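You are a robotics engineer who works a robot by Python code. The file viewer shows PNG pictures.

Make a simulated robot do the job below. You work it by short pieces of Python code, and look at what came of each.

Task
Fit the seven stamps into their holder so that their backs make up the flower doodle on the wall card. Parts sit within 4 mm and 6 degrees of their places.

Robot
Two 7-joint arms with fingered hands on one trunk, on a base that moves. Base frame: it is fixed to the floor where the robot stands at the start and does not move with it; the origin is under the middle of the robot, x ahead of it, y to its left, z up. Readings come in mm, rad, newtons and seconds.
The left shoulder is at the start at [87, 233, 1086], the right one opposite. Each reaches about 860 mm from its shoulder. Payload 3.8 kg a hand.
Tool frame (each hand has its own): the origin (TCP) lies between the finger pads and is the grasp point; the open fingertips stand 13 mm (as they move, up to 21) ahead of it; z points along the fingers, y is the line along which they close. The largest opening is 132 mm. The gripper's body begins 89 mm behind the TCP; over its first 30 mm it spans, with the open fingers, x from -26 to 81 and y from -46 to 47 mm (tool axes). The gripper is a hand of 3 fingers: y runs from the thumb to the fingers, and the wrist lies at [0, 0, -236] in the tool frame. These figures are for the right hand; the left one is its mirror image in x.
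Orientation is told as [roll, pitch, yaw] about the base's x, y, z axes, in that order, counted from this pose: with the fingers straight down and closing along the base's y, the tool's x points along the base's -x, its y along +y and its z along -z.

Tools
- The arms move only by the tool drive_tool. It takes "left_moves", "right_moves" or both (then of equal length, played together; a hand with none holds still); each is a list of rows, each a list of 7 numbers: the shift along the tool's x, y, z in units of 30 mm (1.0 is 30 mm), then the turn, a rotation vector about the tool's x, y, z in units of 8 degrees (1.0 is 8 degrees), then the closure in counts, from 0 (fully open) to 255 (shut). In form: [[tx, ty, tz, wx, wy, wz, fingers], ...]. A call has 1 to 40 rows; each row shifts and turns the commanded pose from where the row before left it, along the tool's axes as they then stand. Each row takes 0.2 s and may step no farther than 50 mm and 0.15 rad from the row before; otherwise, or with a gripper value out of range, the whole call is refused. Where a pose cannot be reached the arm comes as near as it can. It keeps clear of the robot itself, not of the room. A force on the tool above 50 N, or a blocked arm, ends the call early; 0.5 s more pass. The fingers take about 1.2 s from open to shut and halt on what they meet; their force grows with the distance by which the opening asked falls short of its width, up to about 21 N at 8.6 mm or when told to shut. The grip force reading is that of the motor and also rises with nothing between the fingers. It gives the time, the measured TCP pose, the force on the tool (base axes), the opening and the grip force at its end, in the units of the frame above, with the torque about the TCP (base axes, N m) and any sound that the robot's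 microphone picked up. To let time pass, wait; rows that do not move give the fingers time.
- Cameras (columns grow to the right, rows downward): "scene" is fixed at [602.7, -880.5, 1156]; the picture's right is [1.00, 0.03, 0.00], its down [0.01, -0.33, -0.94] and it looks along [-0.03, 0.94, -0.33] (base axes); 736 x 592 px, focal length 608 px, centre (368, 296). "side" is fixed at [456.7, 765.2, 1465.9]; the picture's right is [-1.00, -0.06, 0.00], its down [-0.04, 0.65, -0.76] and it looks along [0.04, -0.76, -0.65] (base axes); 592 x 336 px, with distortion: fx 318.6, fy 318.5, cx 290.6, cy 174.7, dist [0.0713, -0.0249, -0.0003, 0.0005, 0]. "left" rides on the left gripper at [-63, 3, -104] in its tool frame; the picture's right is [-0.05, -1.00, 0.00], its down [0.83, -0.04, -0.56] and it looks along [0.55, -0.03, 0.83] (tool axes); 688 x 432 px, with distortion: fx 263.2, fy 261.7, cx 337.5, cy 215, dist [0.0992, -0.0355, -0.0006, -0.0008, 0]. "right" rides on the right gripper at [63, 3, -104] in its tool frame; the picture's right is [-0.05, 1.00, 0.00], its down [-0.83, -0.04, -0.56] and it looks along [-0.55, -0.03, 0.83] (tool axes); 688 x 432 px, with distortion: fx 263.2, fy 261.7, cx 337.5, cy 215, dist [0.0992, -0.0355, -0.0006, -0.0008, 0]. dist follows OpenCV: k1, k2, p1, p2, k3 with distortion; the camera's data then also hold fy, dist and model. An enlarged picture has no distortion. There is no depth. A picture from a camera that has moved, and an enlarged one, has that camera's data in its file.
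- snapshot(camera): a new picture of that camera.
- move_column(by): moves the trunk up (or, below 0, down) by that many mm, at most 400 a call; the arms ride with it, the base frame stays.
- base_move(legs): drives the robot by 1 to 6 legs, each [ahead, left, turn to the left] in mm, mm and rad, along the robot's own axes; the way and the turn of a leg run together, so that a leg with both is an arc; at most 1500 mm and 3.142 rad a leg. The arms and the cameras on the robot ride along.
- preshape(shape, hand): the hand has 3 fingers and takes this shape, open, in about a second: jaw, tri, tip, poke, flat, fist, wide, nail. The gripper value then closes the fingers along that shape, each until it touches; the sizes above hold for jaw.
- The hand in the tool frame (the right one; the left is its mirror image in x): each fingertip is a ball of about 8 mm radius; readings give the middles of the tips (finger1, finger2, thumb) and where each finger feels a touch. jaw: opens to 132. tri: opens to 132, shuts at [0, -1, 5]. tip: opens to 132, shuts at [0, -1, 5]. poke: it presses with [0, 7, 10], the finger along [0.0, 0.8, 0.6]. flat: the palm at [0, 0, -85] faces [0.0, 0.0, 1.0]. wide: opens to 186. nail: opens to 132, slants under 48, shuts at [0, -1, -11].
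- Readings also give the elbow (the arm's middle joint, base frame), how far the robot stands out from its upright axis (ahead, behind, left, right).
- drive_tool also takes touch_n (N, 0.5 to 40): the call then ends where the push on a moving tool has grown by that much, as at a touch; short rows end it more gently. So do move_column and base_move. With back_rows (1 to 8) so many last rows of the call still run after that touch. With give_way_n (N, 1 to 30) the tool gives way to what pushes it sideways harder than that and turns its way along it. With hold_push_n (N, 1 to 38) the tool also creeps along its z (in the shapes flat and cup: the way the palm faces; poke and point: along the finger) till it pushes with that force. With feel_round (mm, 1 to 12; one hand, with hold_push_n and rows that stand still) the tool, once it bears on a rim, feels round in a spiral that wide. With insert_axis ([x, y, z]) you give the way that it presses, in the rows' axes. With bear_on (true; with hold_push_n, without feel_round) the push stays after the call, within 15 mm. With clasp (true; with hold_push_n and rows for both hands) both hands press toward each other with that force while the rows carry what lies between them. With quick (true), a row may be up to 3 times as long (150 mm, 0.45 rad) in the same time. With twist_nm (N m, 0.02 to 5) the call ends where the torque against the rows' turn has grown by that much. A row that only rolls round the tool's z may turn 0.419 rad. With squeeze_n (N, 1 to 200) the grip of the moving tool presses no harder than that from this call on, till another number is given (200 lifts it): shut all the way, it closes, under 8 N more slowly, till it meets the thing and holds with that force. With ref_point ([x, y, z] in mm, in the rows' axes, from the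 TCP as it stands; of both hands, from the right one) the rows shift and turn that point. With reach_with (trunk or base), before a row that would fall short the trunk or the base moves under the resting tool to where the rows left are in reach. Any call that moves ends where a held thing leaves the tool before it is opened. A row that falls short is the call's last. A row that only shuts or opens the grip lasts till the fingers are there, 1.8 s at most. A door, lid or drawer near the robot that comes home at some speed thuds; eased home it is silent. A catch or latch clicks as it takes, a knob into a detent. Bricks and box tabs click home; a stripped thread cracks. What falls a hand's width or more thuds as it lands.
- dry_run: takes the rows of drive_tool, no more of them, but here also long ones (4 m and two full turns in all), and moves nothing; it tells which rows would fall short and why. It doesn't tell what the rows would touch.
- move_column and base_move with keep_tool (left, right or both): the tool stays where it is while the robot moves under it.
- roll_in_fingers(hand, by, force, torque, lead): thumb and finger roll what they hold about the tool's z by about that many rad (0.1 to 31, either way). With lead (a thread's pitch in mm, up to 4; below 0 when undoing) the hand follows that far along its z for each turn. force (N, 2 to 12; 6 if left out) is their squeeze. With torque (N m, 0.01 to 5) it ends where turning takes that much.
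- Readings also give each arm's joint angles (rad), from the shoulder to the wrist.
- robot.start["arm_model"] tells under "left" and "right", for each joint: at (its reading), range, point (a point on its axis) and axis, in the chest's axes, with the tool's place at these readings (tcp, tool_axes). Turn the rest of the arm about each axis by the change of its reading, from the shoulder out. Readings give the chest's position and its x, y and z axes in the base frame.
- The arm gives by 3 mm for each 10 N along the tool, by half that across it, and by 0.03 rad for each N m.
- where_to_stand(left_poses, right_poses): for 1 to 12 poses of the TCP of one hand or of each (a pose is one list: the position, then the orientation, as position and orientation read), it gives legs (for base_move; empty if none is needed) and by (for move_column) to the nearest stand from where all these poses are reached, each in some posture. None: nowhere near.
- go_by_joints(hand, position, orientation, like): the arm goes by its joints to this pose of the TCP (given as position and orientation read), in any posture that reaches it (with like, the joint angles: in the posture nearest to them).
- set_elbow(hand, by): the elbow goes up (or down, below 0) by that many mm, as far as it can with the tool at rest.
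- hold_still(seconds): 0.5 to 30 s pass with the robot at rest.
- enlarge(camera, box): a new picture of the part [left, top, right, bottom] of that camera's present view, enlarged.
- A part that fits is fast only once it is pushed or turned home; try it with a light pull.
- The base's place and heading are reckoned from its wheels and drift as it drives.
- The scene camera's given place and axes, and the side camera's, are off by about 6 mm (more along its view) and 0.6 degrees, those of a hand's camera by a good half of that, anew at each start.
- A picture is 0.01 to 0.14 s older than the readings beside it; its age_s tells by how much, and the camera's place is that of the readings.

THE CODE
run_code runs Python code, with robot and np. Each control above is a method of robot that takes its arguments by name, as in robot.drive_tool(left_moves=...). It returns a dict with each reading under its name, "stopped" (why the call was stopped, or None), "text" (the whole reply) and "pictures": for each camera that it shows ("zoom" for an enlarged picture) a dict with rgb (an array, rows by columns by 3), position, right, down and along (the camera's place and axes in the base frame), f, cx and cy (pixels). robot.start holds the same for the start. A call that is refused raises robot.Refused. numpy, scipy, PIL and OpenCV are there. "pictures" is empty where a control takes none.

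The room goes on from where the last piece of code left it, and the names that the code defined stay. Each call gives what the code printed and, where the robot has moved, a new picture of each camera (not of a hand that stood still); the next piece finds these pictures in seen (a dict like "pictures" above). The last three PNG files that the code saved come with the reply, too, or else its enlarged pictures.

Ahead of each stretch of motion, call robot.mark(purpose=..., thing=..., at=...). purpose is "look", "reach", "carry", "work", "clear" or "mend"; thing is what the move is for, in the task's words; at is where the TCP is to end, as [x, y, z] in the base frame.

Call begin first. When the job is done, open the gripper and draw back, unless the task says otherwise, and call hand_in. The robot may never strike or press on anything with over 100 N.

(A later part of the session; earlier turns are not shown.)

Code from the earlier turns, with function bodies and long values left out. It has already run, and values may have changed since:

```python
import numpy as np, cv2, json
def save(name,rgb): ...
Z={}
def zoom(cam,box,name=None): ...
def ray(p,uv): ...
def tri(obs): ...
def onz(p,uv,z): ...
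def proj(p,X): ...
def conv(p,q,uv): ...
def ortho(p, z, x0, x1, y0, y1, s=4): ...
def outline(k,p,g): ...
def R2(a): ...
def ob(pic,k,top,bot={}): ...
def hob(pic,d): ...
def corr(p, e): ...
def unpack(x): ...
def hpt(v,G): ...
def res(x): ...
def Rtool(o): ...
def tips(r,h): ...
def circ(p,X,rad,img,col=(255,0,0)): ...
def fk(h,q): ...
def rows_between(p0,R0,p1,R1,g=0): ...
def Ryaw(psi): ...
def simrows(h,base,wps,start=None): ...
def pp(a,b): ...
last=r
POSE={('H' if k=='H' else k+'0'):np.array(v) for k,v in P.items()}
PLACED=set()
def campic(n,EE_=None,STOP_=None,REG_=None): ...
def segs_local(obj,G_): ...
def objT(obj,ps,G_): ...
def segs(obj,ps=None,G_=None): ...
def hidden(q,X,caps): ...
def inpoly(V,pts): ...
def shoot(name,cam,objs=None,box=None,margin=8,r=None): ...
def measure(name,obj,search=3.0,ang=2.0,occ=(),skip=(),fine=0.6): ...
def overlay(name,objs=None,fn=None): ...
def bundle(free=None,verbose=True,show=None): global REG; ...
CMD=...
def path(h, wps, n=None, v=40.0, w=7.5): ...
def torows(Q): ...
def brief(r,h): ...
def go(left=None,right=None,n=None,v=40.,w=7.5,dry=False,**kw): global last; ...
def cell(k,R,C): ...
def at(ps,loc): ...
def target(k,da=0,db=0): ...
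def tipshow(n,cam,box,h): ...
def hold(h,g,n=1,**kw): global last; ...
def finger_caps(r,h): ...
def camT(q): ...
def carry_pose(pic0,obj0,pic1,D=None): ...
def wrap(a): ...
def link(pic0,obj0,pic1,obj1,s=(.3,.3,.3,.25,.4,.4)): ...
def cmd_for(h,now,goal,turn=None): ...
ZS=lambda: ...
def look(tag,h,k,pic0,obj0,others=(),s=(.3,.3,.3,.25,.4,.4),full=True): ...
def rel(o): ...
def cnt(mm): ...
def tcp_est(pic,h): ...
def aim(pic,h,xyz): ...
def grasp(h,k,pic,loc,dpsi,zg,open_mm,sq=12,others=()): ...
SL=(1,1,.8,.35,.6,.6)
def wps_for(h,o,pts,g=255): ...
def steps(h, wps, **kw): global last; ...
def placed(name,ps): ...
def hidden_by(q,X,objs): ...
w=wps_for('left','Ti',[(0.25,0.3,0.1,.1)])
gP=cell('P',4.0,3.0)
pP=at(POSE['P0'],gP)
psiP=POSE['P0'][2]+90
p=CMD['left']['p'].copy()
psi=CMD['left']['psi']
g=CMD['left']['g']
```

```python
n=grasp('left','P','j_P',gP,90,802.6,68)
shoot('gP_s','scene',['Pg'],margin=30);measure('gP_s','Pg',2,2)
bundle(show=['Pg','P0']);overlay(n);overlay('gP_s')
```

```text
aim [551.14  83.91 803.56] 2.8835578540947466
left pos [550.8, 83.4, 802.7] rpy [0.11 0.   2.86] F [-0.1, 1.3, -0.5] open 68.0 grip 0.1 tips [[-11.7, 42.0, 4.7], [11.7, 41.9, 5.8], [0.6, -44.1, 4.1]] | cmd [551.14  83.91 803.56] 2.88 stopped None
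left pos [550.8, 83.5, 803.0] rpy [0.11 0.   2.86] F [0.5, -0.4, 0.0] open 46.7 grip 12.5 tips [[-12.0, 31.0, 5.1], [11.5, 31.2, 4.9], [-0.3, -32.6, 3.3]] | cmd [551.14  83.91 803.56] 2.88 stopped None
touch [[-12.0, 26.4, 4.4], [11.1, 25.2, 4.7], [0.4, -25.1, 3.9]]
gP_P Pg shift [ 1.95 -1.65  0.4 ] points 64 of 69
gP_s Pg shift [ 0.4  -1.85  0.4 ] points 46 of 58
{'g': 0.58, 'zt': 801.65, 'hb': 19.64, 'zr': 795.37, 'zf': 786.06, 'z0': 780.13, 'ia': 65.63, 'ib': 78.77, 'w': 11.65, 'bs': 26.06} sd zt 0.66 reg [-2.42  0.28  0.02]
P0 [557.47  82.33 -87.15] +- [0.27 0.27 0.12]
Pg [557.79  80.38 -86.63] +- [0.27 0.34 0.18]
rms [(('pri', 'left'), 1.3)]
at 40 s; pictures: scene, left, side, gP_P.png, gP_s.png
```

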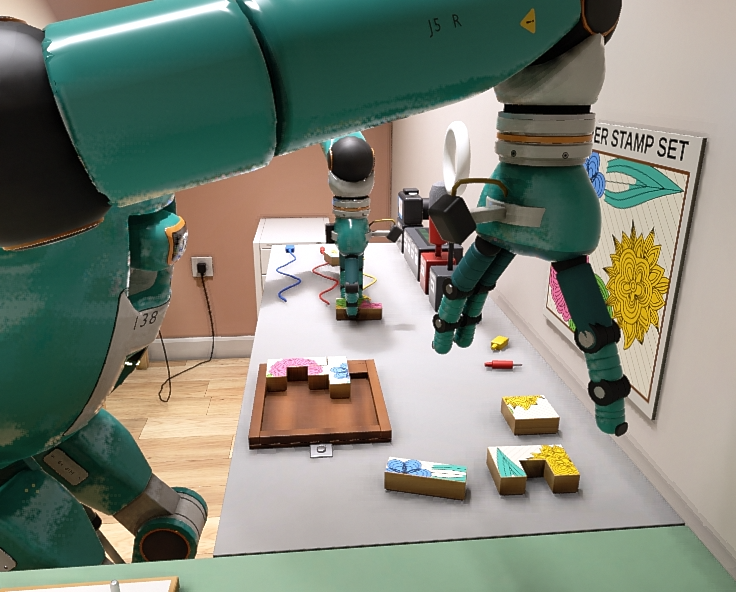

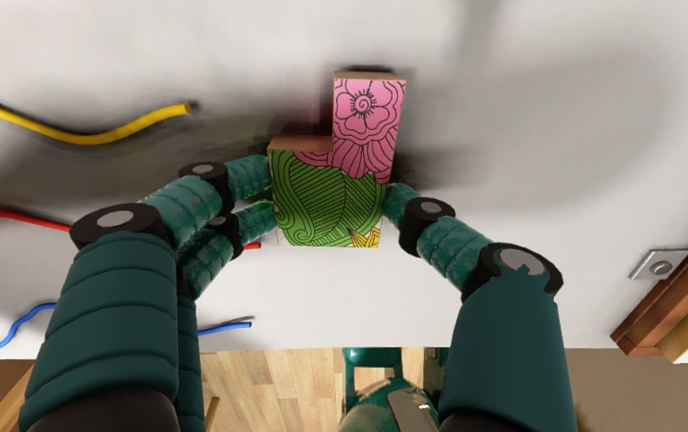

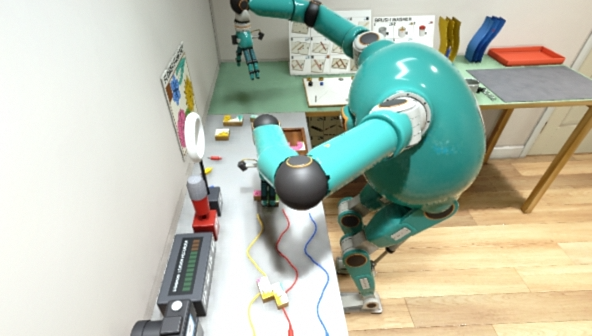

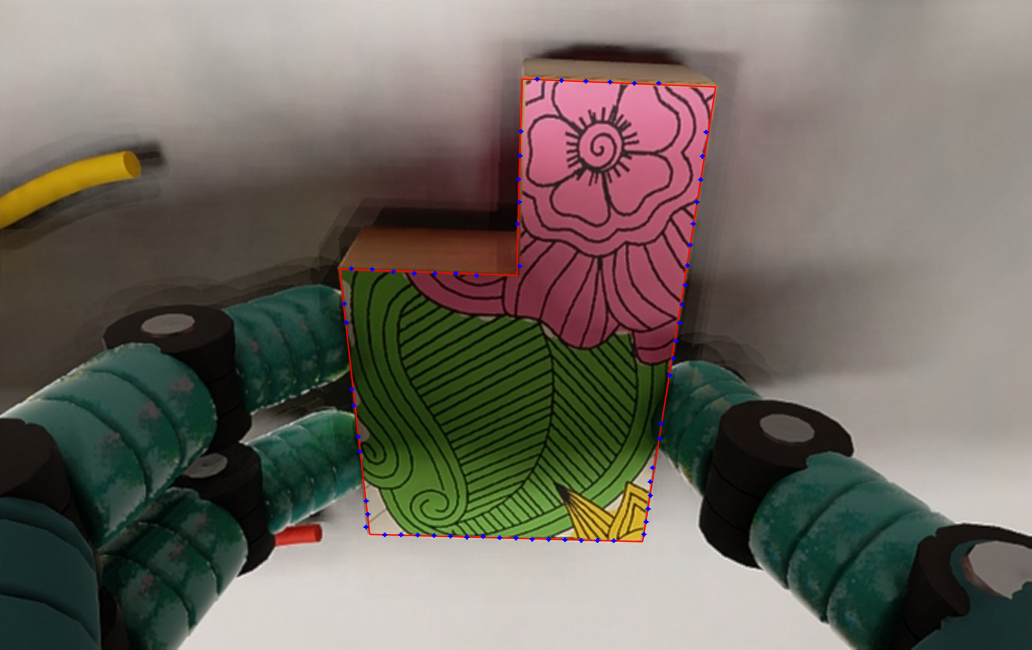

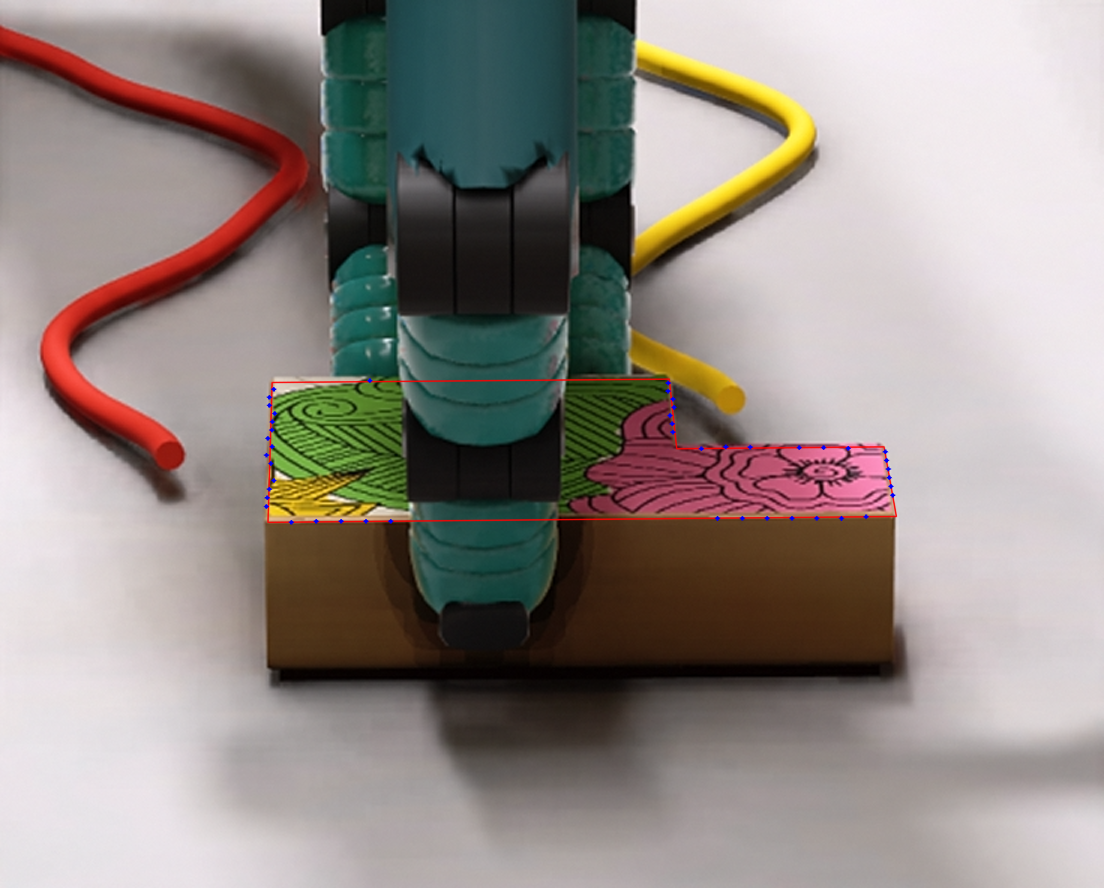

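```python
xy,psi=cmd_for('left',POSE['Pg'],target('P',0,-2),turn=94);print(xy,psi)
robot.mark(purpose="carry",thing="green and pink stamp",at=[float(xy[0]),float(xy[1]),809])
p=CMD['left']['p'].copy();ps0=CMD['left']['psi']
wp=[[p[0],p[1],840,ps0,255],[p[0]-5,p[1]-30,862,ps0+10,255],[xy[0],xy[1]+15,862,psi-4,255],[xy[0],xy[1],836,psi,255]]
go(left=wp,dry=True,v=30)
r=go(left=wp,v=30)
o,pic=look('h','left','P','gP_P','Pg',others=['L2','T1'],s=(1.5,1.5,1,1,2,2))
```

```text
[ 484.19 -226.44] 96.36955999689171
16 every row is in reach
left fingertips at the last pose, as now bent (base frame): [[453.0, -219.0, 830.0], [455.0, -242.0, 830.0], [517.0, -223.0, 831.0]]
left pos [486.3, -227.3, 836.4] rpy [ 0.11  0.   96.31] F [-0.1, 0.5, -0.5] open 46.7 grip 12.0 tips [[-12.0, 31.0, 5.1], [11.5, 31.2, 4.9], [-0.3, -32.6, 3.3]] | cmd [ 484.19 -226.44  836.  ] 96.37 stopped None
hP_H H shift [ 0.65  1.1  -0.  ] points 187 of 188
hP_P H shift [ 0.5   1.25 -0.  ] points 165 of 165
hP_P Ph shift [-0.05  0.25 -0.2 ] points 67 of 69
hP_S Ph shift [-0.65 -2.    0.1 ] points 55 of 69
hP_S H shift [ 0.05 -0.1   0.  ] points 277 of 280
hP_H L2 shift [ 0.6  1.2 -0. ] points 39 of 39
hP_P L2 shift [ 0.75  1.2  -0.  ] points 34 of 34
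hP_H T1 shift [ 0.9  1.5 -0.2] points 52 of 52
hP_P T1 shift [ 1.05  1.5  -0.2 ] points 48 of 48
{'g': 0.58, 'zt': 801.65, 'hb': 19.63, 'zr': 795.38, 'zf': 786.13, 'z0': 780.13, 'ia': 65.62, 'ib': 78.73, 'w': 11.65, 'bs': 26.08} sd zt 0.66 reg [-2.28  0.2   0.04]
H [ 524.16 -220.65    6.86] +- [0.28 0.25 0.06]
L2 [ 484.47 -166.94    7.89] +- [0.25 0.24 0.13]
T1 [ 538.99 -179.62    7.18] +- [0.25 0.25 0.13]
Ph [ 487.13 -220.84    6.77  833.57    0.17   -0.07] +- [0.28 0.26 0.14 0.67 0.15 0.36]
rms [(('pri', 'left'), 1.2)]
Ph off its place: up -0.39 left -3.57 turn -0.09 height 25.91 tilt 0.17 -0.07
L2 off its place: up -0.49 left -0.44 turn 1.02 
T1 off its place: up 0.12 left -0.04 turn 0.31
at 43 s; pictures: scene, left, side, hP_P.png, hP_S.png
```

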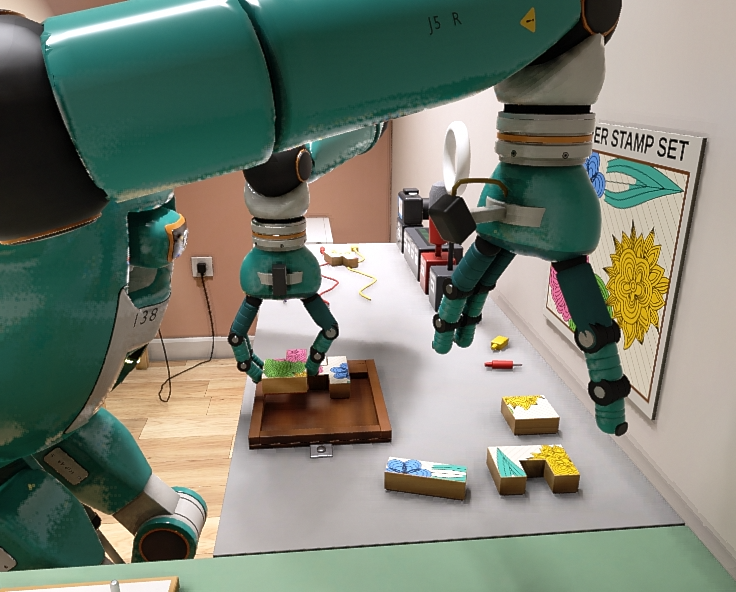

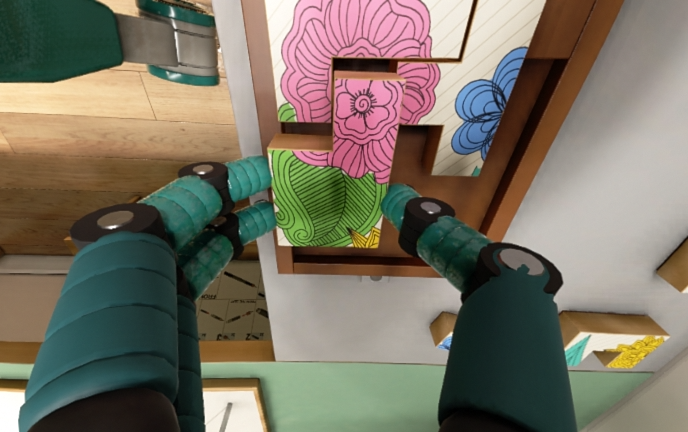

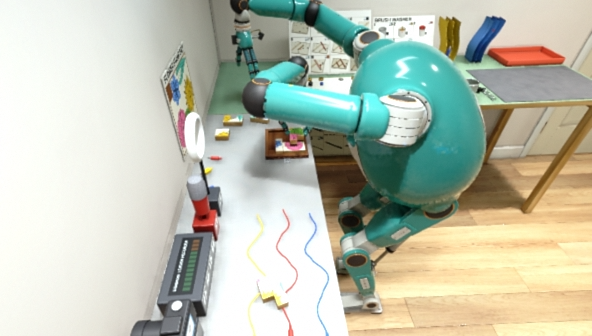

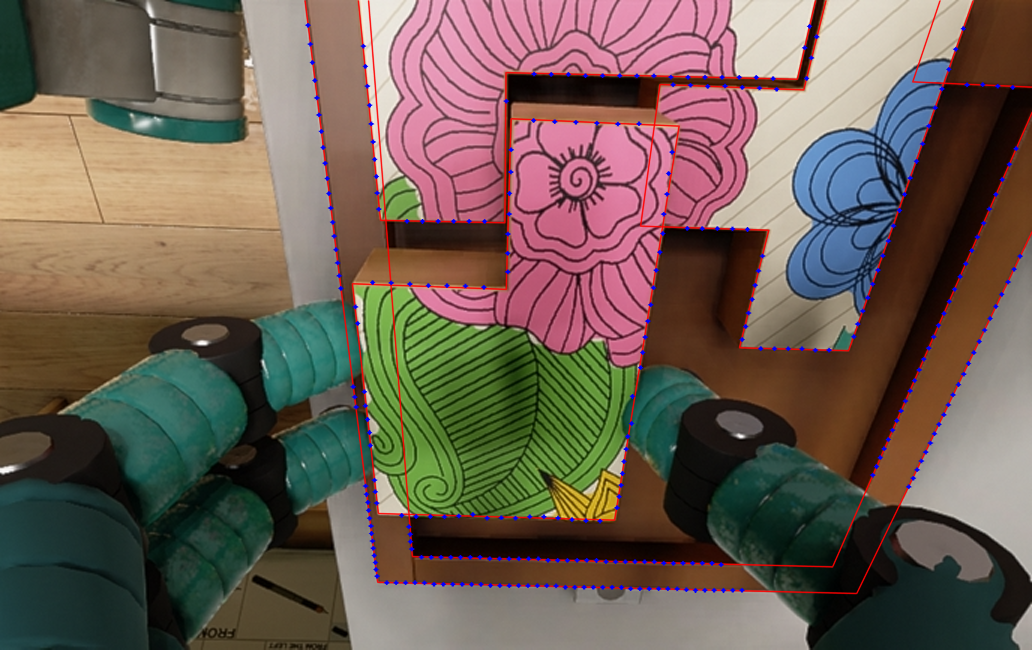

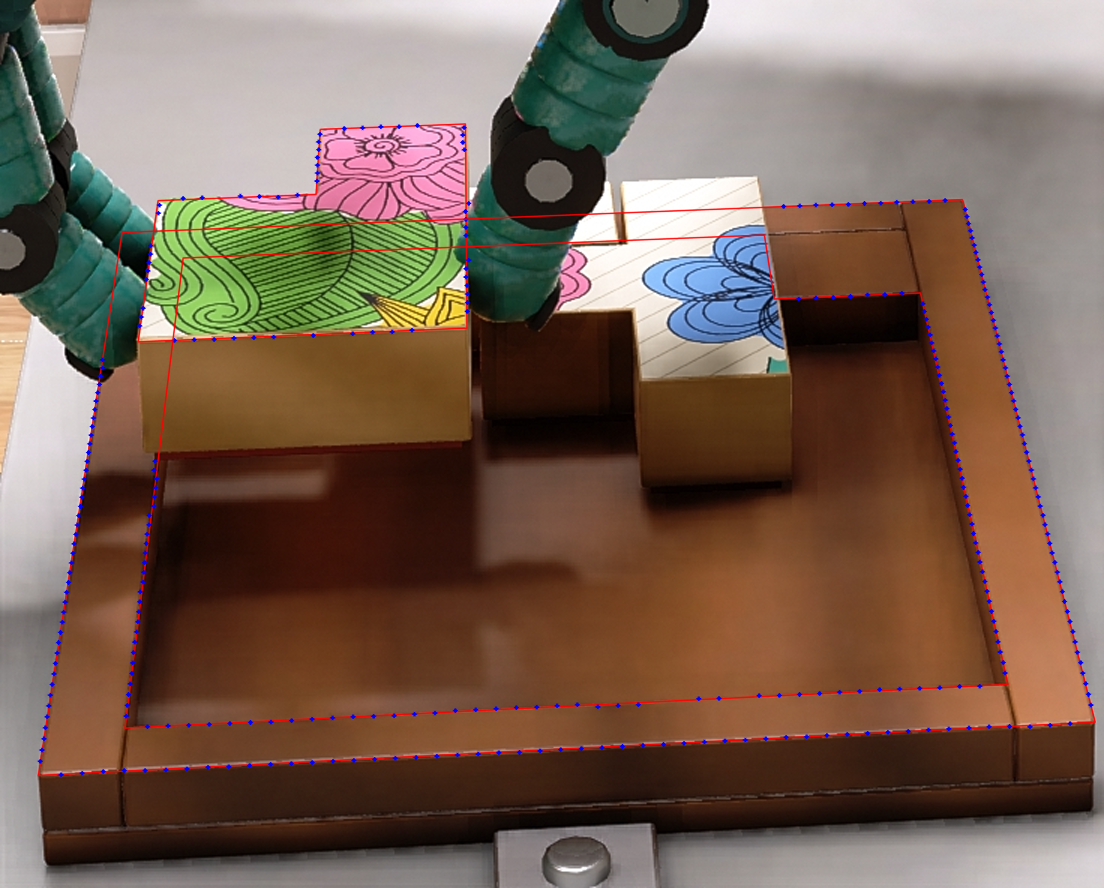

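```python
w=wps_for('left','Ph',[(0.15,-3,23.5,0),(0.15,-2.5,20,0),(0.15,-2,16,0),(0.1,-1.2,12,0),(0.1,-.4,8,0),(0,0.3,5,0),(0,0.6,3,0),(0,0.6,1.5,0),(0,0.6,0,0)])
r=steps('left',w,touch_n=4)
placed('L3',POSE['L2'])
o,pic=look('i','left','P','hP_P','Ph',others=['L3','T1'],s=SL)
```

```text
left pos [485.1, -222.3, 810.7] rpy [ 0.17  0.   96.6 ] F [1.0, -0.9, 1.5] open 46.7 grip 11.9 tips [[-12.0, 31.0, 5.1], [11.5, 31.2, 4.9], [-0.3, -32.6, 3.3]] | cmd [ 484.09 -222.26  810.09] 96.46 stopped None
mean None touch [[-12.3, 27.3, 6.6], [10.7, 26.3, 7.1], [-0.4, -25.8, 4.3]]
iP_H H shift [0.35 1.7  0.4 ] points 149 of 178
iP_P H shift [ 0.8   1.25 -0.2 ] points 45 of 66
iP_P Pi shift [ 0.1  0.1 -0.2] points 65 of 68
iP_S Pi shift [-0.95  1.   -0.1 ] points 63 of 70
iP_S H shift [ 0.05 -0.1   0.  ] points 260 of 264
iP_H L3 shift [ 0.6  1.2 -0.2] points 47 of 47
iP_P L3 shift [ 0.6  1.2 -0.2] points 45 of 45
iP_H T1 shift [ 0.45  0.45 -0.  ] points 59 of 59
iP_P T1 shift [ 0.6   0.45 -0.  ] points 50 of 50
{'g': 0.59, 'zt': 801.65, 'hb': 19.63, 'zr': 795.39, 'zf': 786.18, 'z0': 780.12, 'ia': 65.6, 'ib': 78.7, 'w': 11.65, 'bs': 26.09} sd zt 0.66 reg [-2.28  0.08  0.05]
H [ 524.29 -220.48    6.88] +- [0.24 0.23 0.05]
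T1 [ 539.11 -179.54    7.22] +- [0.23 0.23 0.11]
L3 [ 484.37 -166.08    7.45] +- [0.23 0.24 0.17]
Pi [ 486.88 -215.9     6.95  808.61    0.02   -0.13] +- [0.25 0.24 0.13 0.67 0.16 0.31]
rms [(('pri', 'left'), 1.2)]
Pi off its place: up -0.19 left 1.23 turn 0.07 height 0.90 tilt 0.02 -0.13
L3 off its place: up -0.61 left 0.30 turn 0.56 
T1 off its place: up 0.12 left -0.13 turn 0.34
at 46 s; pictures: scene, left, side, iP_P.png, iP_S.png
```

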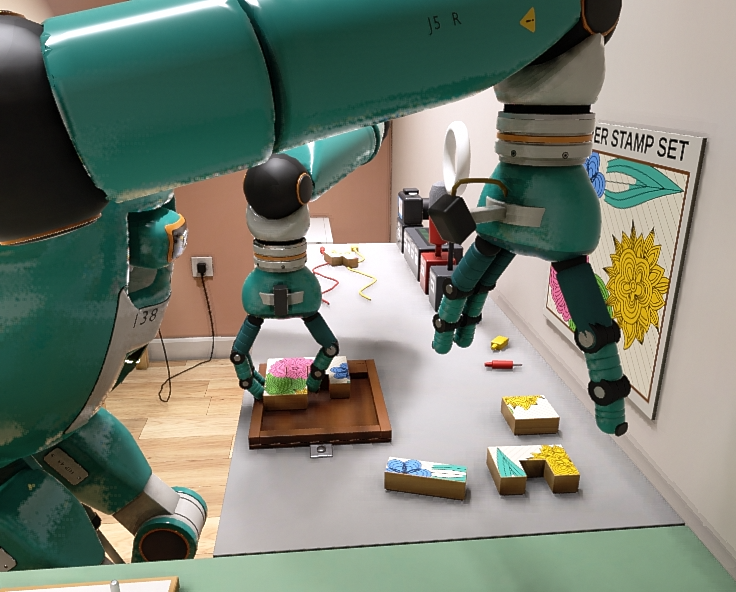

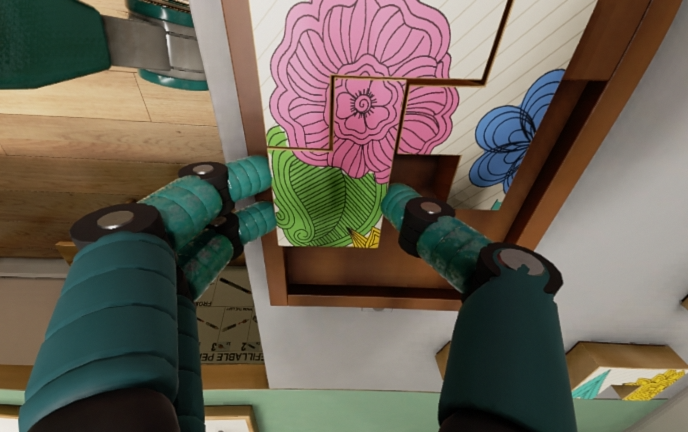

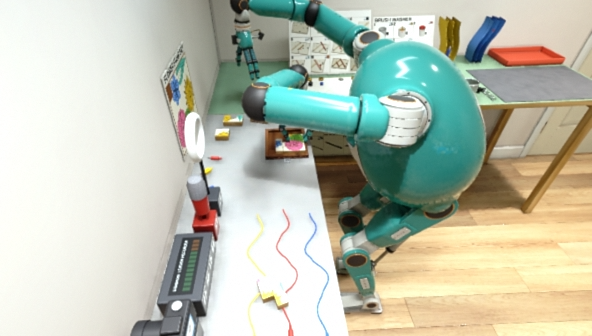

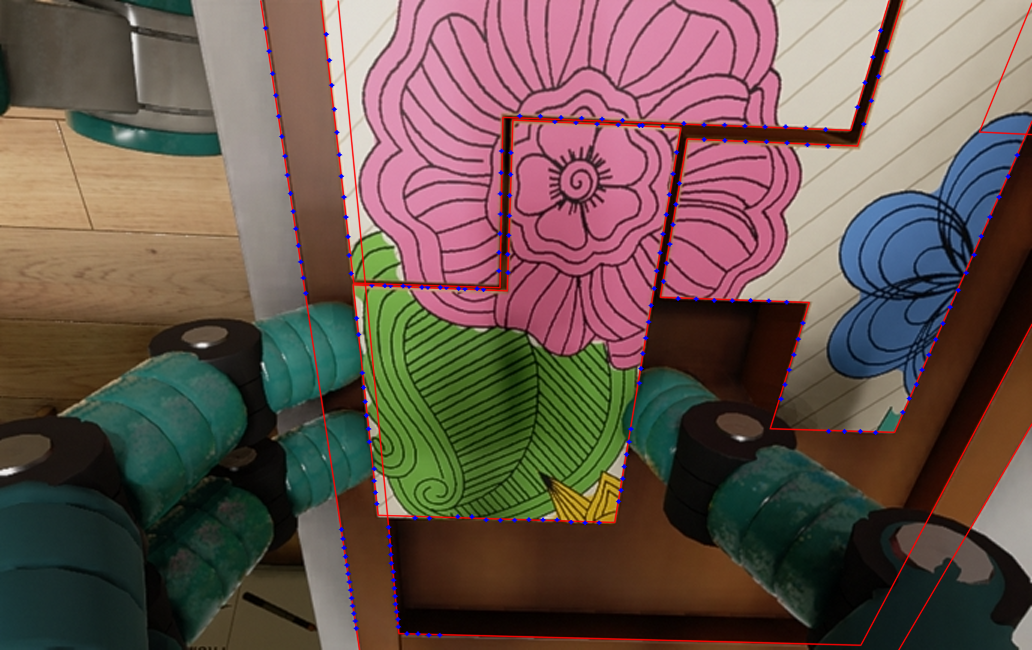

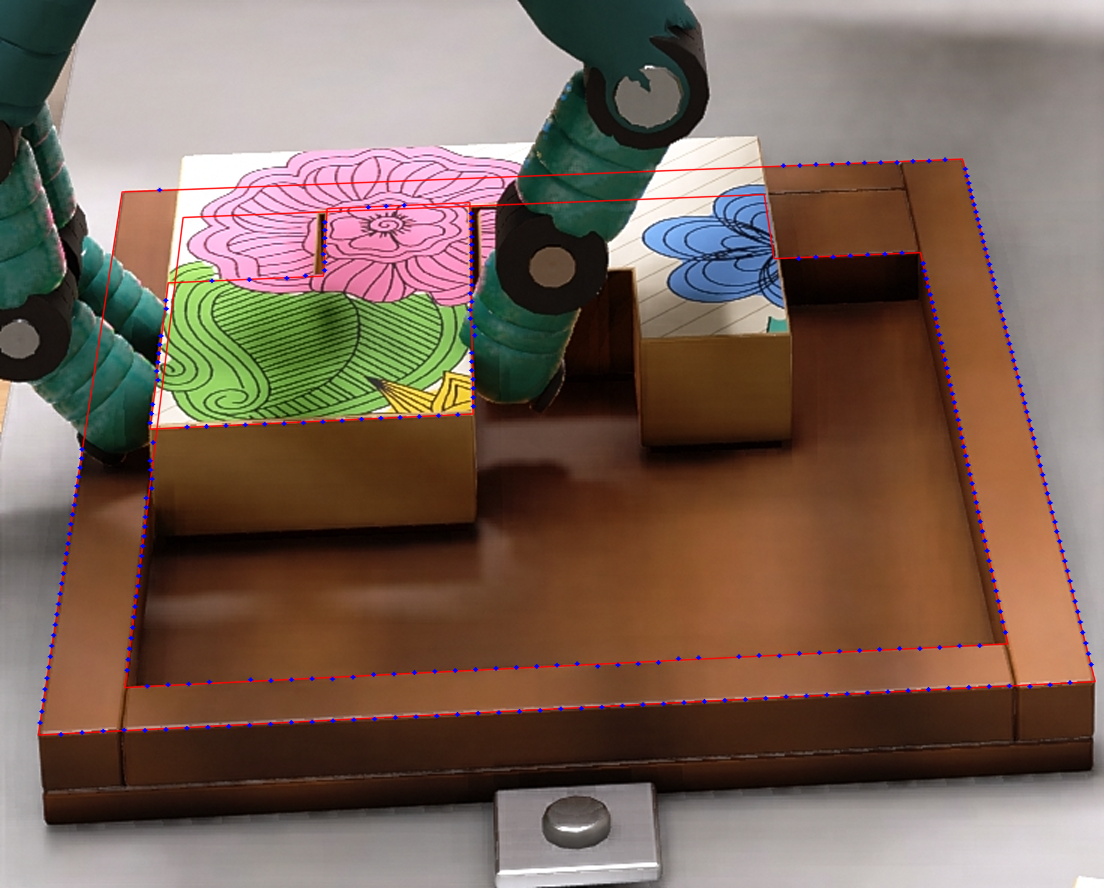

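```python
p=CMD['left']['p'].copy();psi=CMD['left']['psi']
robot.mark(purpose="clear",thing="green and pink stamp",at=[float(p[0]),float(p[1]),850])
r=hold('left',cnt(56));g=CMD['left']['g']
r=go(left=[[p[0],p[1],838,psi,g]],n=4)
gS=cell('S',1.5,4.40);pS=at(POSE['S0'],gS);psiS=POSE['S0'][2]-90;print(pS,psiS)
robot.mark(purpose="reach",thing="Z-shaped stamp",at=[float(pS[0]),float(pS[1]),835])
wp=[[p[0],p[1]+45,865,psi+1,g],[pS[0],pS[1]-40,865,psiS-1,cnt(46)],[pS[0],pS[1],835,psiS,cnt(46)]]
go(left=wp,dry=True,v=45)
r=go(left=wp,v=45)
shoot('k_S','left',['S0'],margin=18);measure('k_S','S0',4)
placed('P1',POSE['Pi']);shoot('k_s','scene',['H'],margin=12)
for x in('T1','L3','P1'): measure('k_s',x,1,1,fine=.45)
measure('k_s','H',1,.4,occ=['T1','L3','P1'])
bundle(show=['S0']);[rel(x) for x in('T1','L3','P1')];overlay('k_S');overlay('k_s')
```

```text
left pos [485.2, -222.1, 810.5] rpy [ 0.29  0.   96.6 ] F [0.2, 0.7, 1.2] open 55.4 grip 0.2 tips [[-12.2, 36.5, 4.8], [12.3, 36.2, 4.9], [0.0, -37.7, 4.6]] | cmd [ 484.09 -222.26  810.09] 96.46 stopped None
left pos [485.5, -222.9, 837.9] rpy [ 0.17 -0.06 96.6 ] F [-0.5, -0.5, -0.1] open 55.8 grip 0.1 tips [[-12.2, 36.5, 4.8], [12.3, 36.2, 4.9], [0.0, -37.7, 4.6]] | cmd [ 484.09 -222.26  838.  ] 96.46 stopped None
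[492.33 403.79] 114.11403094971308
16 every row is in reach
left fingertips at the last pose, as now bent (base frame): [[454.0, 399.0, 829.0], [464.0, 378.0, 829.0], [526.0, 418.0, 830.0]]
left pos [491.4, 404.5, 834.8] rpy [  0.06   0.29 114.31] F [-0.4, 0.3, -0.9] open 46.1 grip 0.1 tips [[-12.1, 31.0, 4.3], [11.8, 30.6, 5.6], [0.4, -32.1, 3.7]] | cmd [492.33 403.79 835.  ] 114.11 stopped None
k_S S0 shift [ 0.05  1.1  -0.  ] points 53 of 63
k_s T1 shift [ 0.05 -0.1  -0.2 ] points 53 of 70
k_s L3 shift [ 0.05  0.8  -1.  ] points 53 of 73
k_s P1 shift [ 0.8 -0.4  0.2] points 68 of 74
k_s H shift [0.05 0.05 0.  ] points 286 of 293
{'g': 0.58, 'zt': 801.65, 'hb': 19.62, 'zr': 795.4, 'zf': 786.21, 'z0': 780.11, 'ia': 65.61, 'ib': 78.7, 'w': 11.65, 'bs': 26.09} sd zt 0.66 reg [-2.25  0.07  0.05]
S0 [513.86 387.9  204.18] +- [0.41 0.36 0.14]
rms [(('pri', 'left'), 1.2)]
T1 off its place: up 0.10 left -0.12 turn 0.30 
L3 off its place: up -0.59 left 0.49 turn 0.34 
P1 off its place: up 0.51 left 0.62 turn 0.28
at 52 s; pictures: scene, left, side, k_S.png, k_s.png
```

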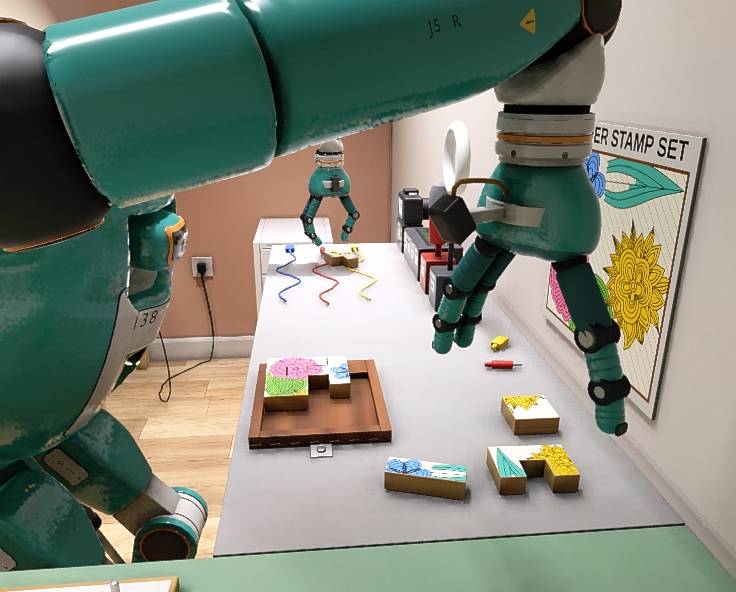

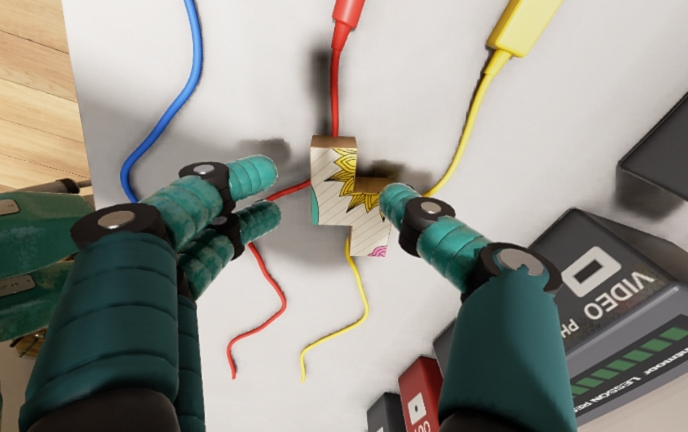

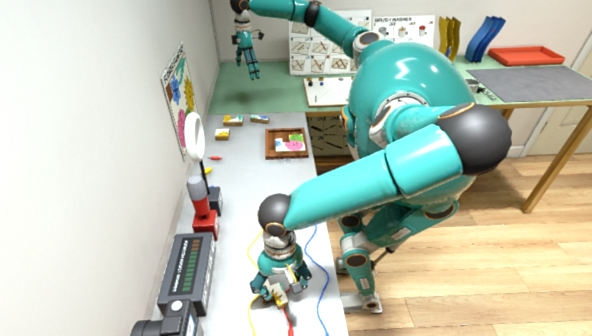

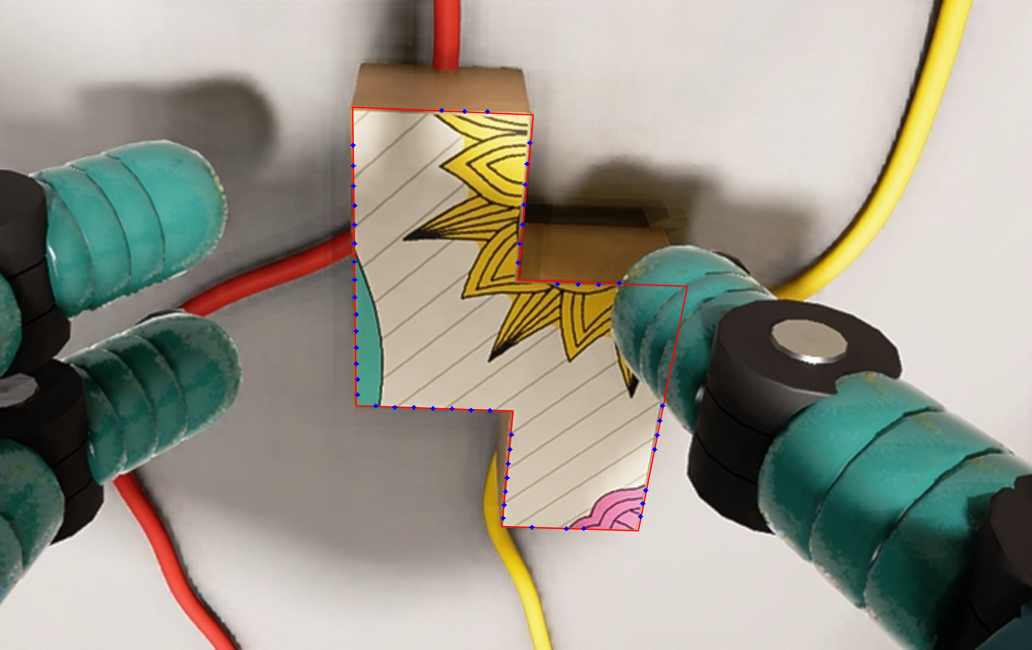

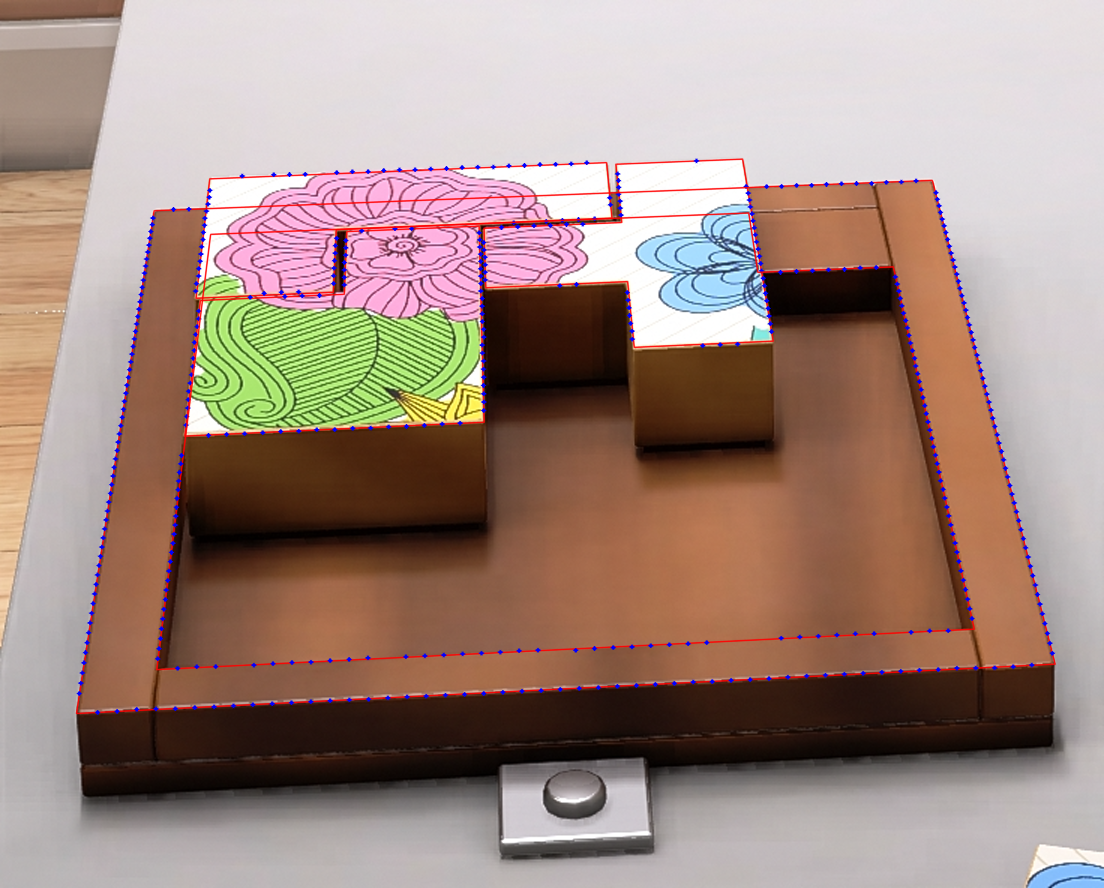

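```python
ps=POSE['S0'];xy=at(ps,gS);a=aim('k_S','left',[xy[0],xy[1],801.5]);psi=CMD['left']['psi']+wrap(ps[2]-90-CMD['left']['psi']);print(a,psi)
r=go(left=[[a[0],a[1],a[2]+18,psi,cnt(42)],[a[0],a[1],a[2],psi,cnt(40)]],n=6)
shoot('l_S','left',['S0'],margin=18);measure('l_S','S0',3)
bundle(show=['S0']);overlay('l_S')
e=tcp_est('l_S','left');d=R2(-np.radians(POSE['S0'][2]))@(e[:2]-at(POSE['S0'],gS));print('tcp off: up,left',d,e[2])
shoot('l_d','side',box=[245,250,310,320]);save('l_d.png',Z['l_d']['rgb'])
shoot('l_s','scene',['S0'],margin=25);save('l_s.png',Z['l_s']['rgb'])
```

```text
[494.01 403.94 801.82] 114.17621391551958
left pos [493.3, 402.9, 802.3] rpy [  0.06   0.23 114.31] F [-0.3, -1.0, -0.3] open 40.1 grip 0.0 tips [[-10.6, 28.5, 5.0], [11.4, 28.0, 5.1], [0.3, -29.5, 4.8]] | cmd [494.01 403.94 801.82] 114.18 stopped None
l_S S0 shift [ 1.05 -0.    0.2 ] points 63 of 63
{'g': 0.59, 'zt': 801.66, 'hb': 19.62, 'zr': 795.4, 'zf': 786.22, 'z0': 780.12, 'ia': 65.6, 'ib': 78.7, 'w': 11.65, 'bs': 26.09} sd zt 0.66 reg [-2.19  0.12  0.04]
S0 [514.07 387.91 204.22] +- [0.36 0.33 0.12]
rms [(('pri', 'left'), 1.3)]
tcp off: up,left [0.01 0.69] 801.8848335393411
at 53 s; pictures: scene, left, side, l_S.png, l_d.png, l_s.png
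```

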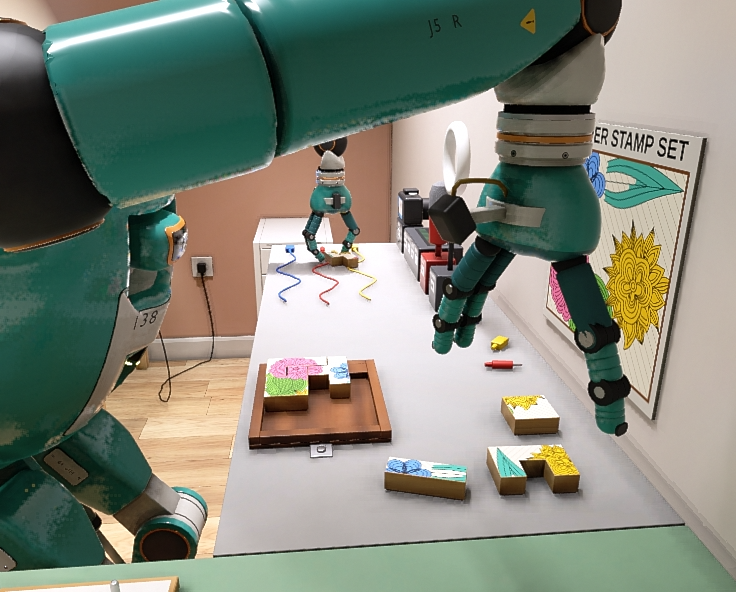

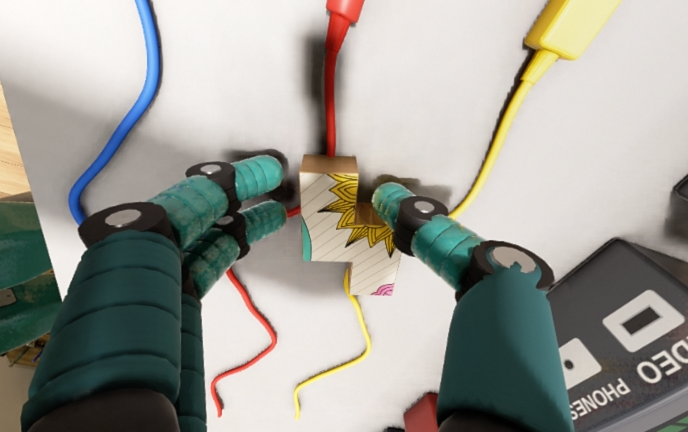

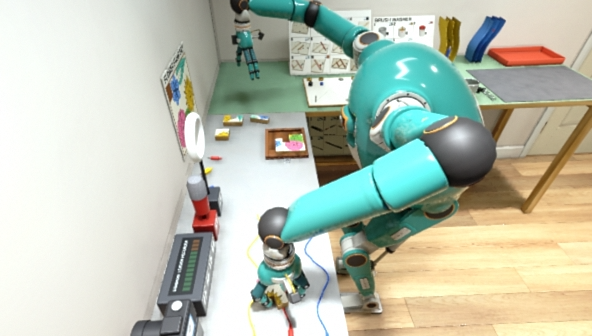

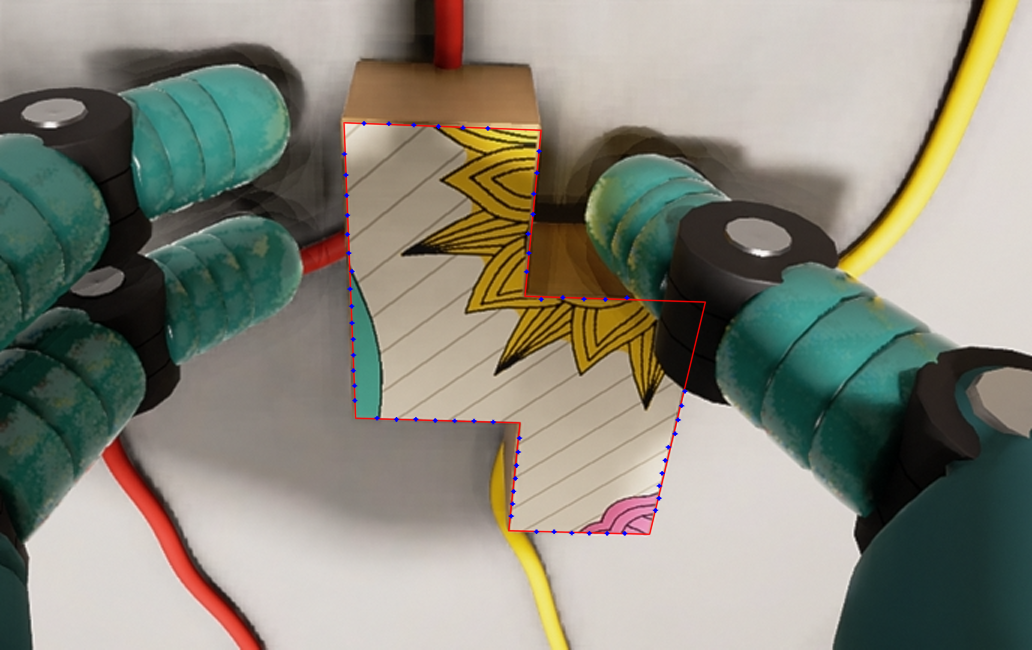

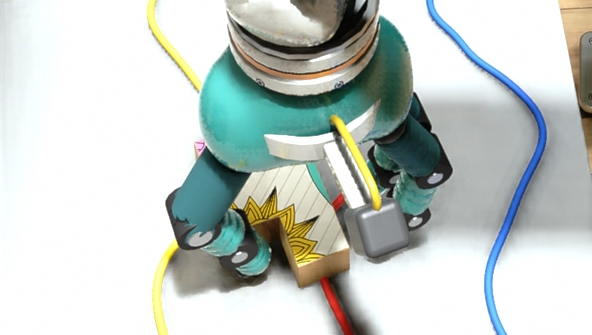

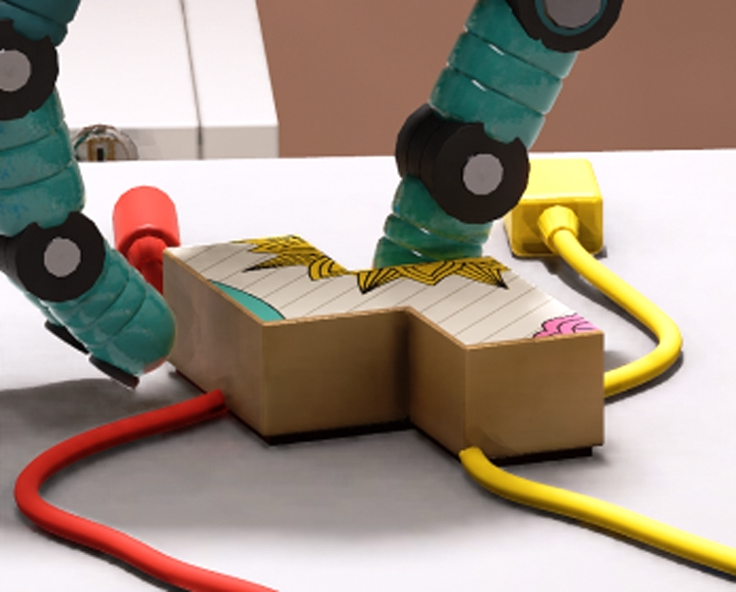

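```python
r=hold('left',255,squeeze_n=12);print(r.get('left_touch'))
POSE['Sg']=POSE['S0'].copy()
shoot('gS_P','left',['Sg'],margin=15);measure('gS_P','Sg',3,4)
shoot('gS_s','scene',['Sg'],margin=25);measure('gS_s','Sg',2,2)
bundle(show=['Sg','S0']);overlay('gS_P');overlay('gS_s')
```

```text
left pos [493.4, 403.0, 802.5] rpy [  0.06   0.23 114.31] F [0.2, -0.3, 0.1] open 21.9 grip 11.8 tips [[-12.2, 19.9, 5.1], [11.6, 19.4, 5.2], [-0.2, -18.8, 4.1]] | cmd [494.01 403.94 801.82] 114.18 stopped None
[[-11.6, 13.6, 5.6], [12.4, 12.7, 4.1], [0.1, -12.2, 4.1]]
gS_P Sg shift [ 1.2  -0.15  0.2 ] points 53 of 55
gS_s Sg shift [ 0.25  1.9  -0.2 ] points 39 of 64
{'g': 0.59, 'zt': 801.66, 'hb': 19.63, 'zr': 795.4, 'zf': 786.21, 'z0': 780.12, 'ia': 65.59, 'ib': 78.68, 'w': 11.65, 'bs': 26.09} sd zt 0.66 reg [-2.13  0.09  0.04]
S0 [514.2  387.79 204.22] +- [0.34 0.32 0.12]
Sg [514.66 388.96 204.3 ] +- [0.37 0.47 0.17]
rms [(('pri', 'left'), 1.3)]
at 55 s; pictures: scene, left, side, gS_P.png, gS_s.png
```

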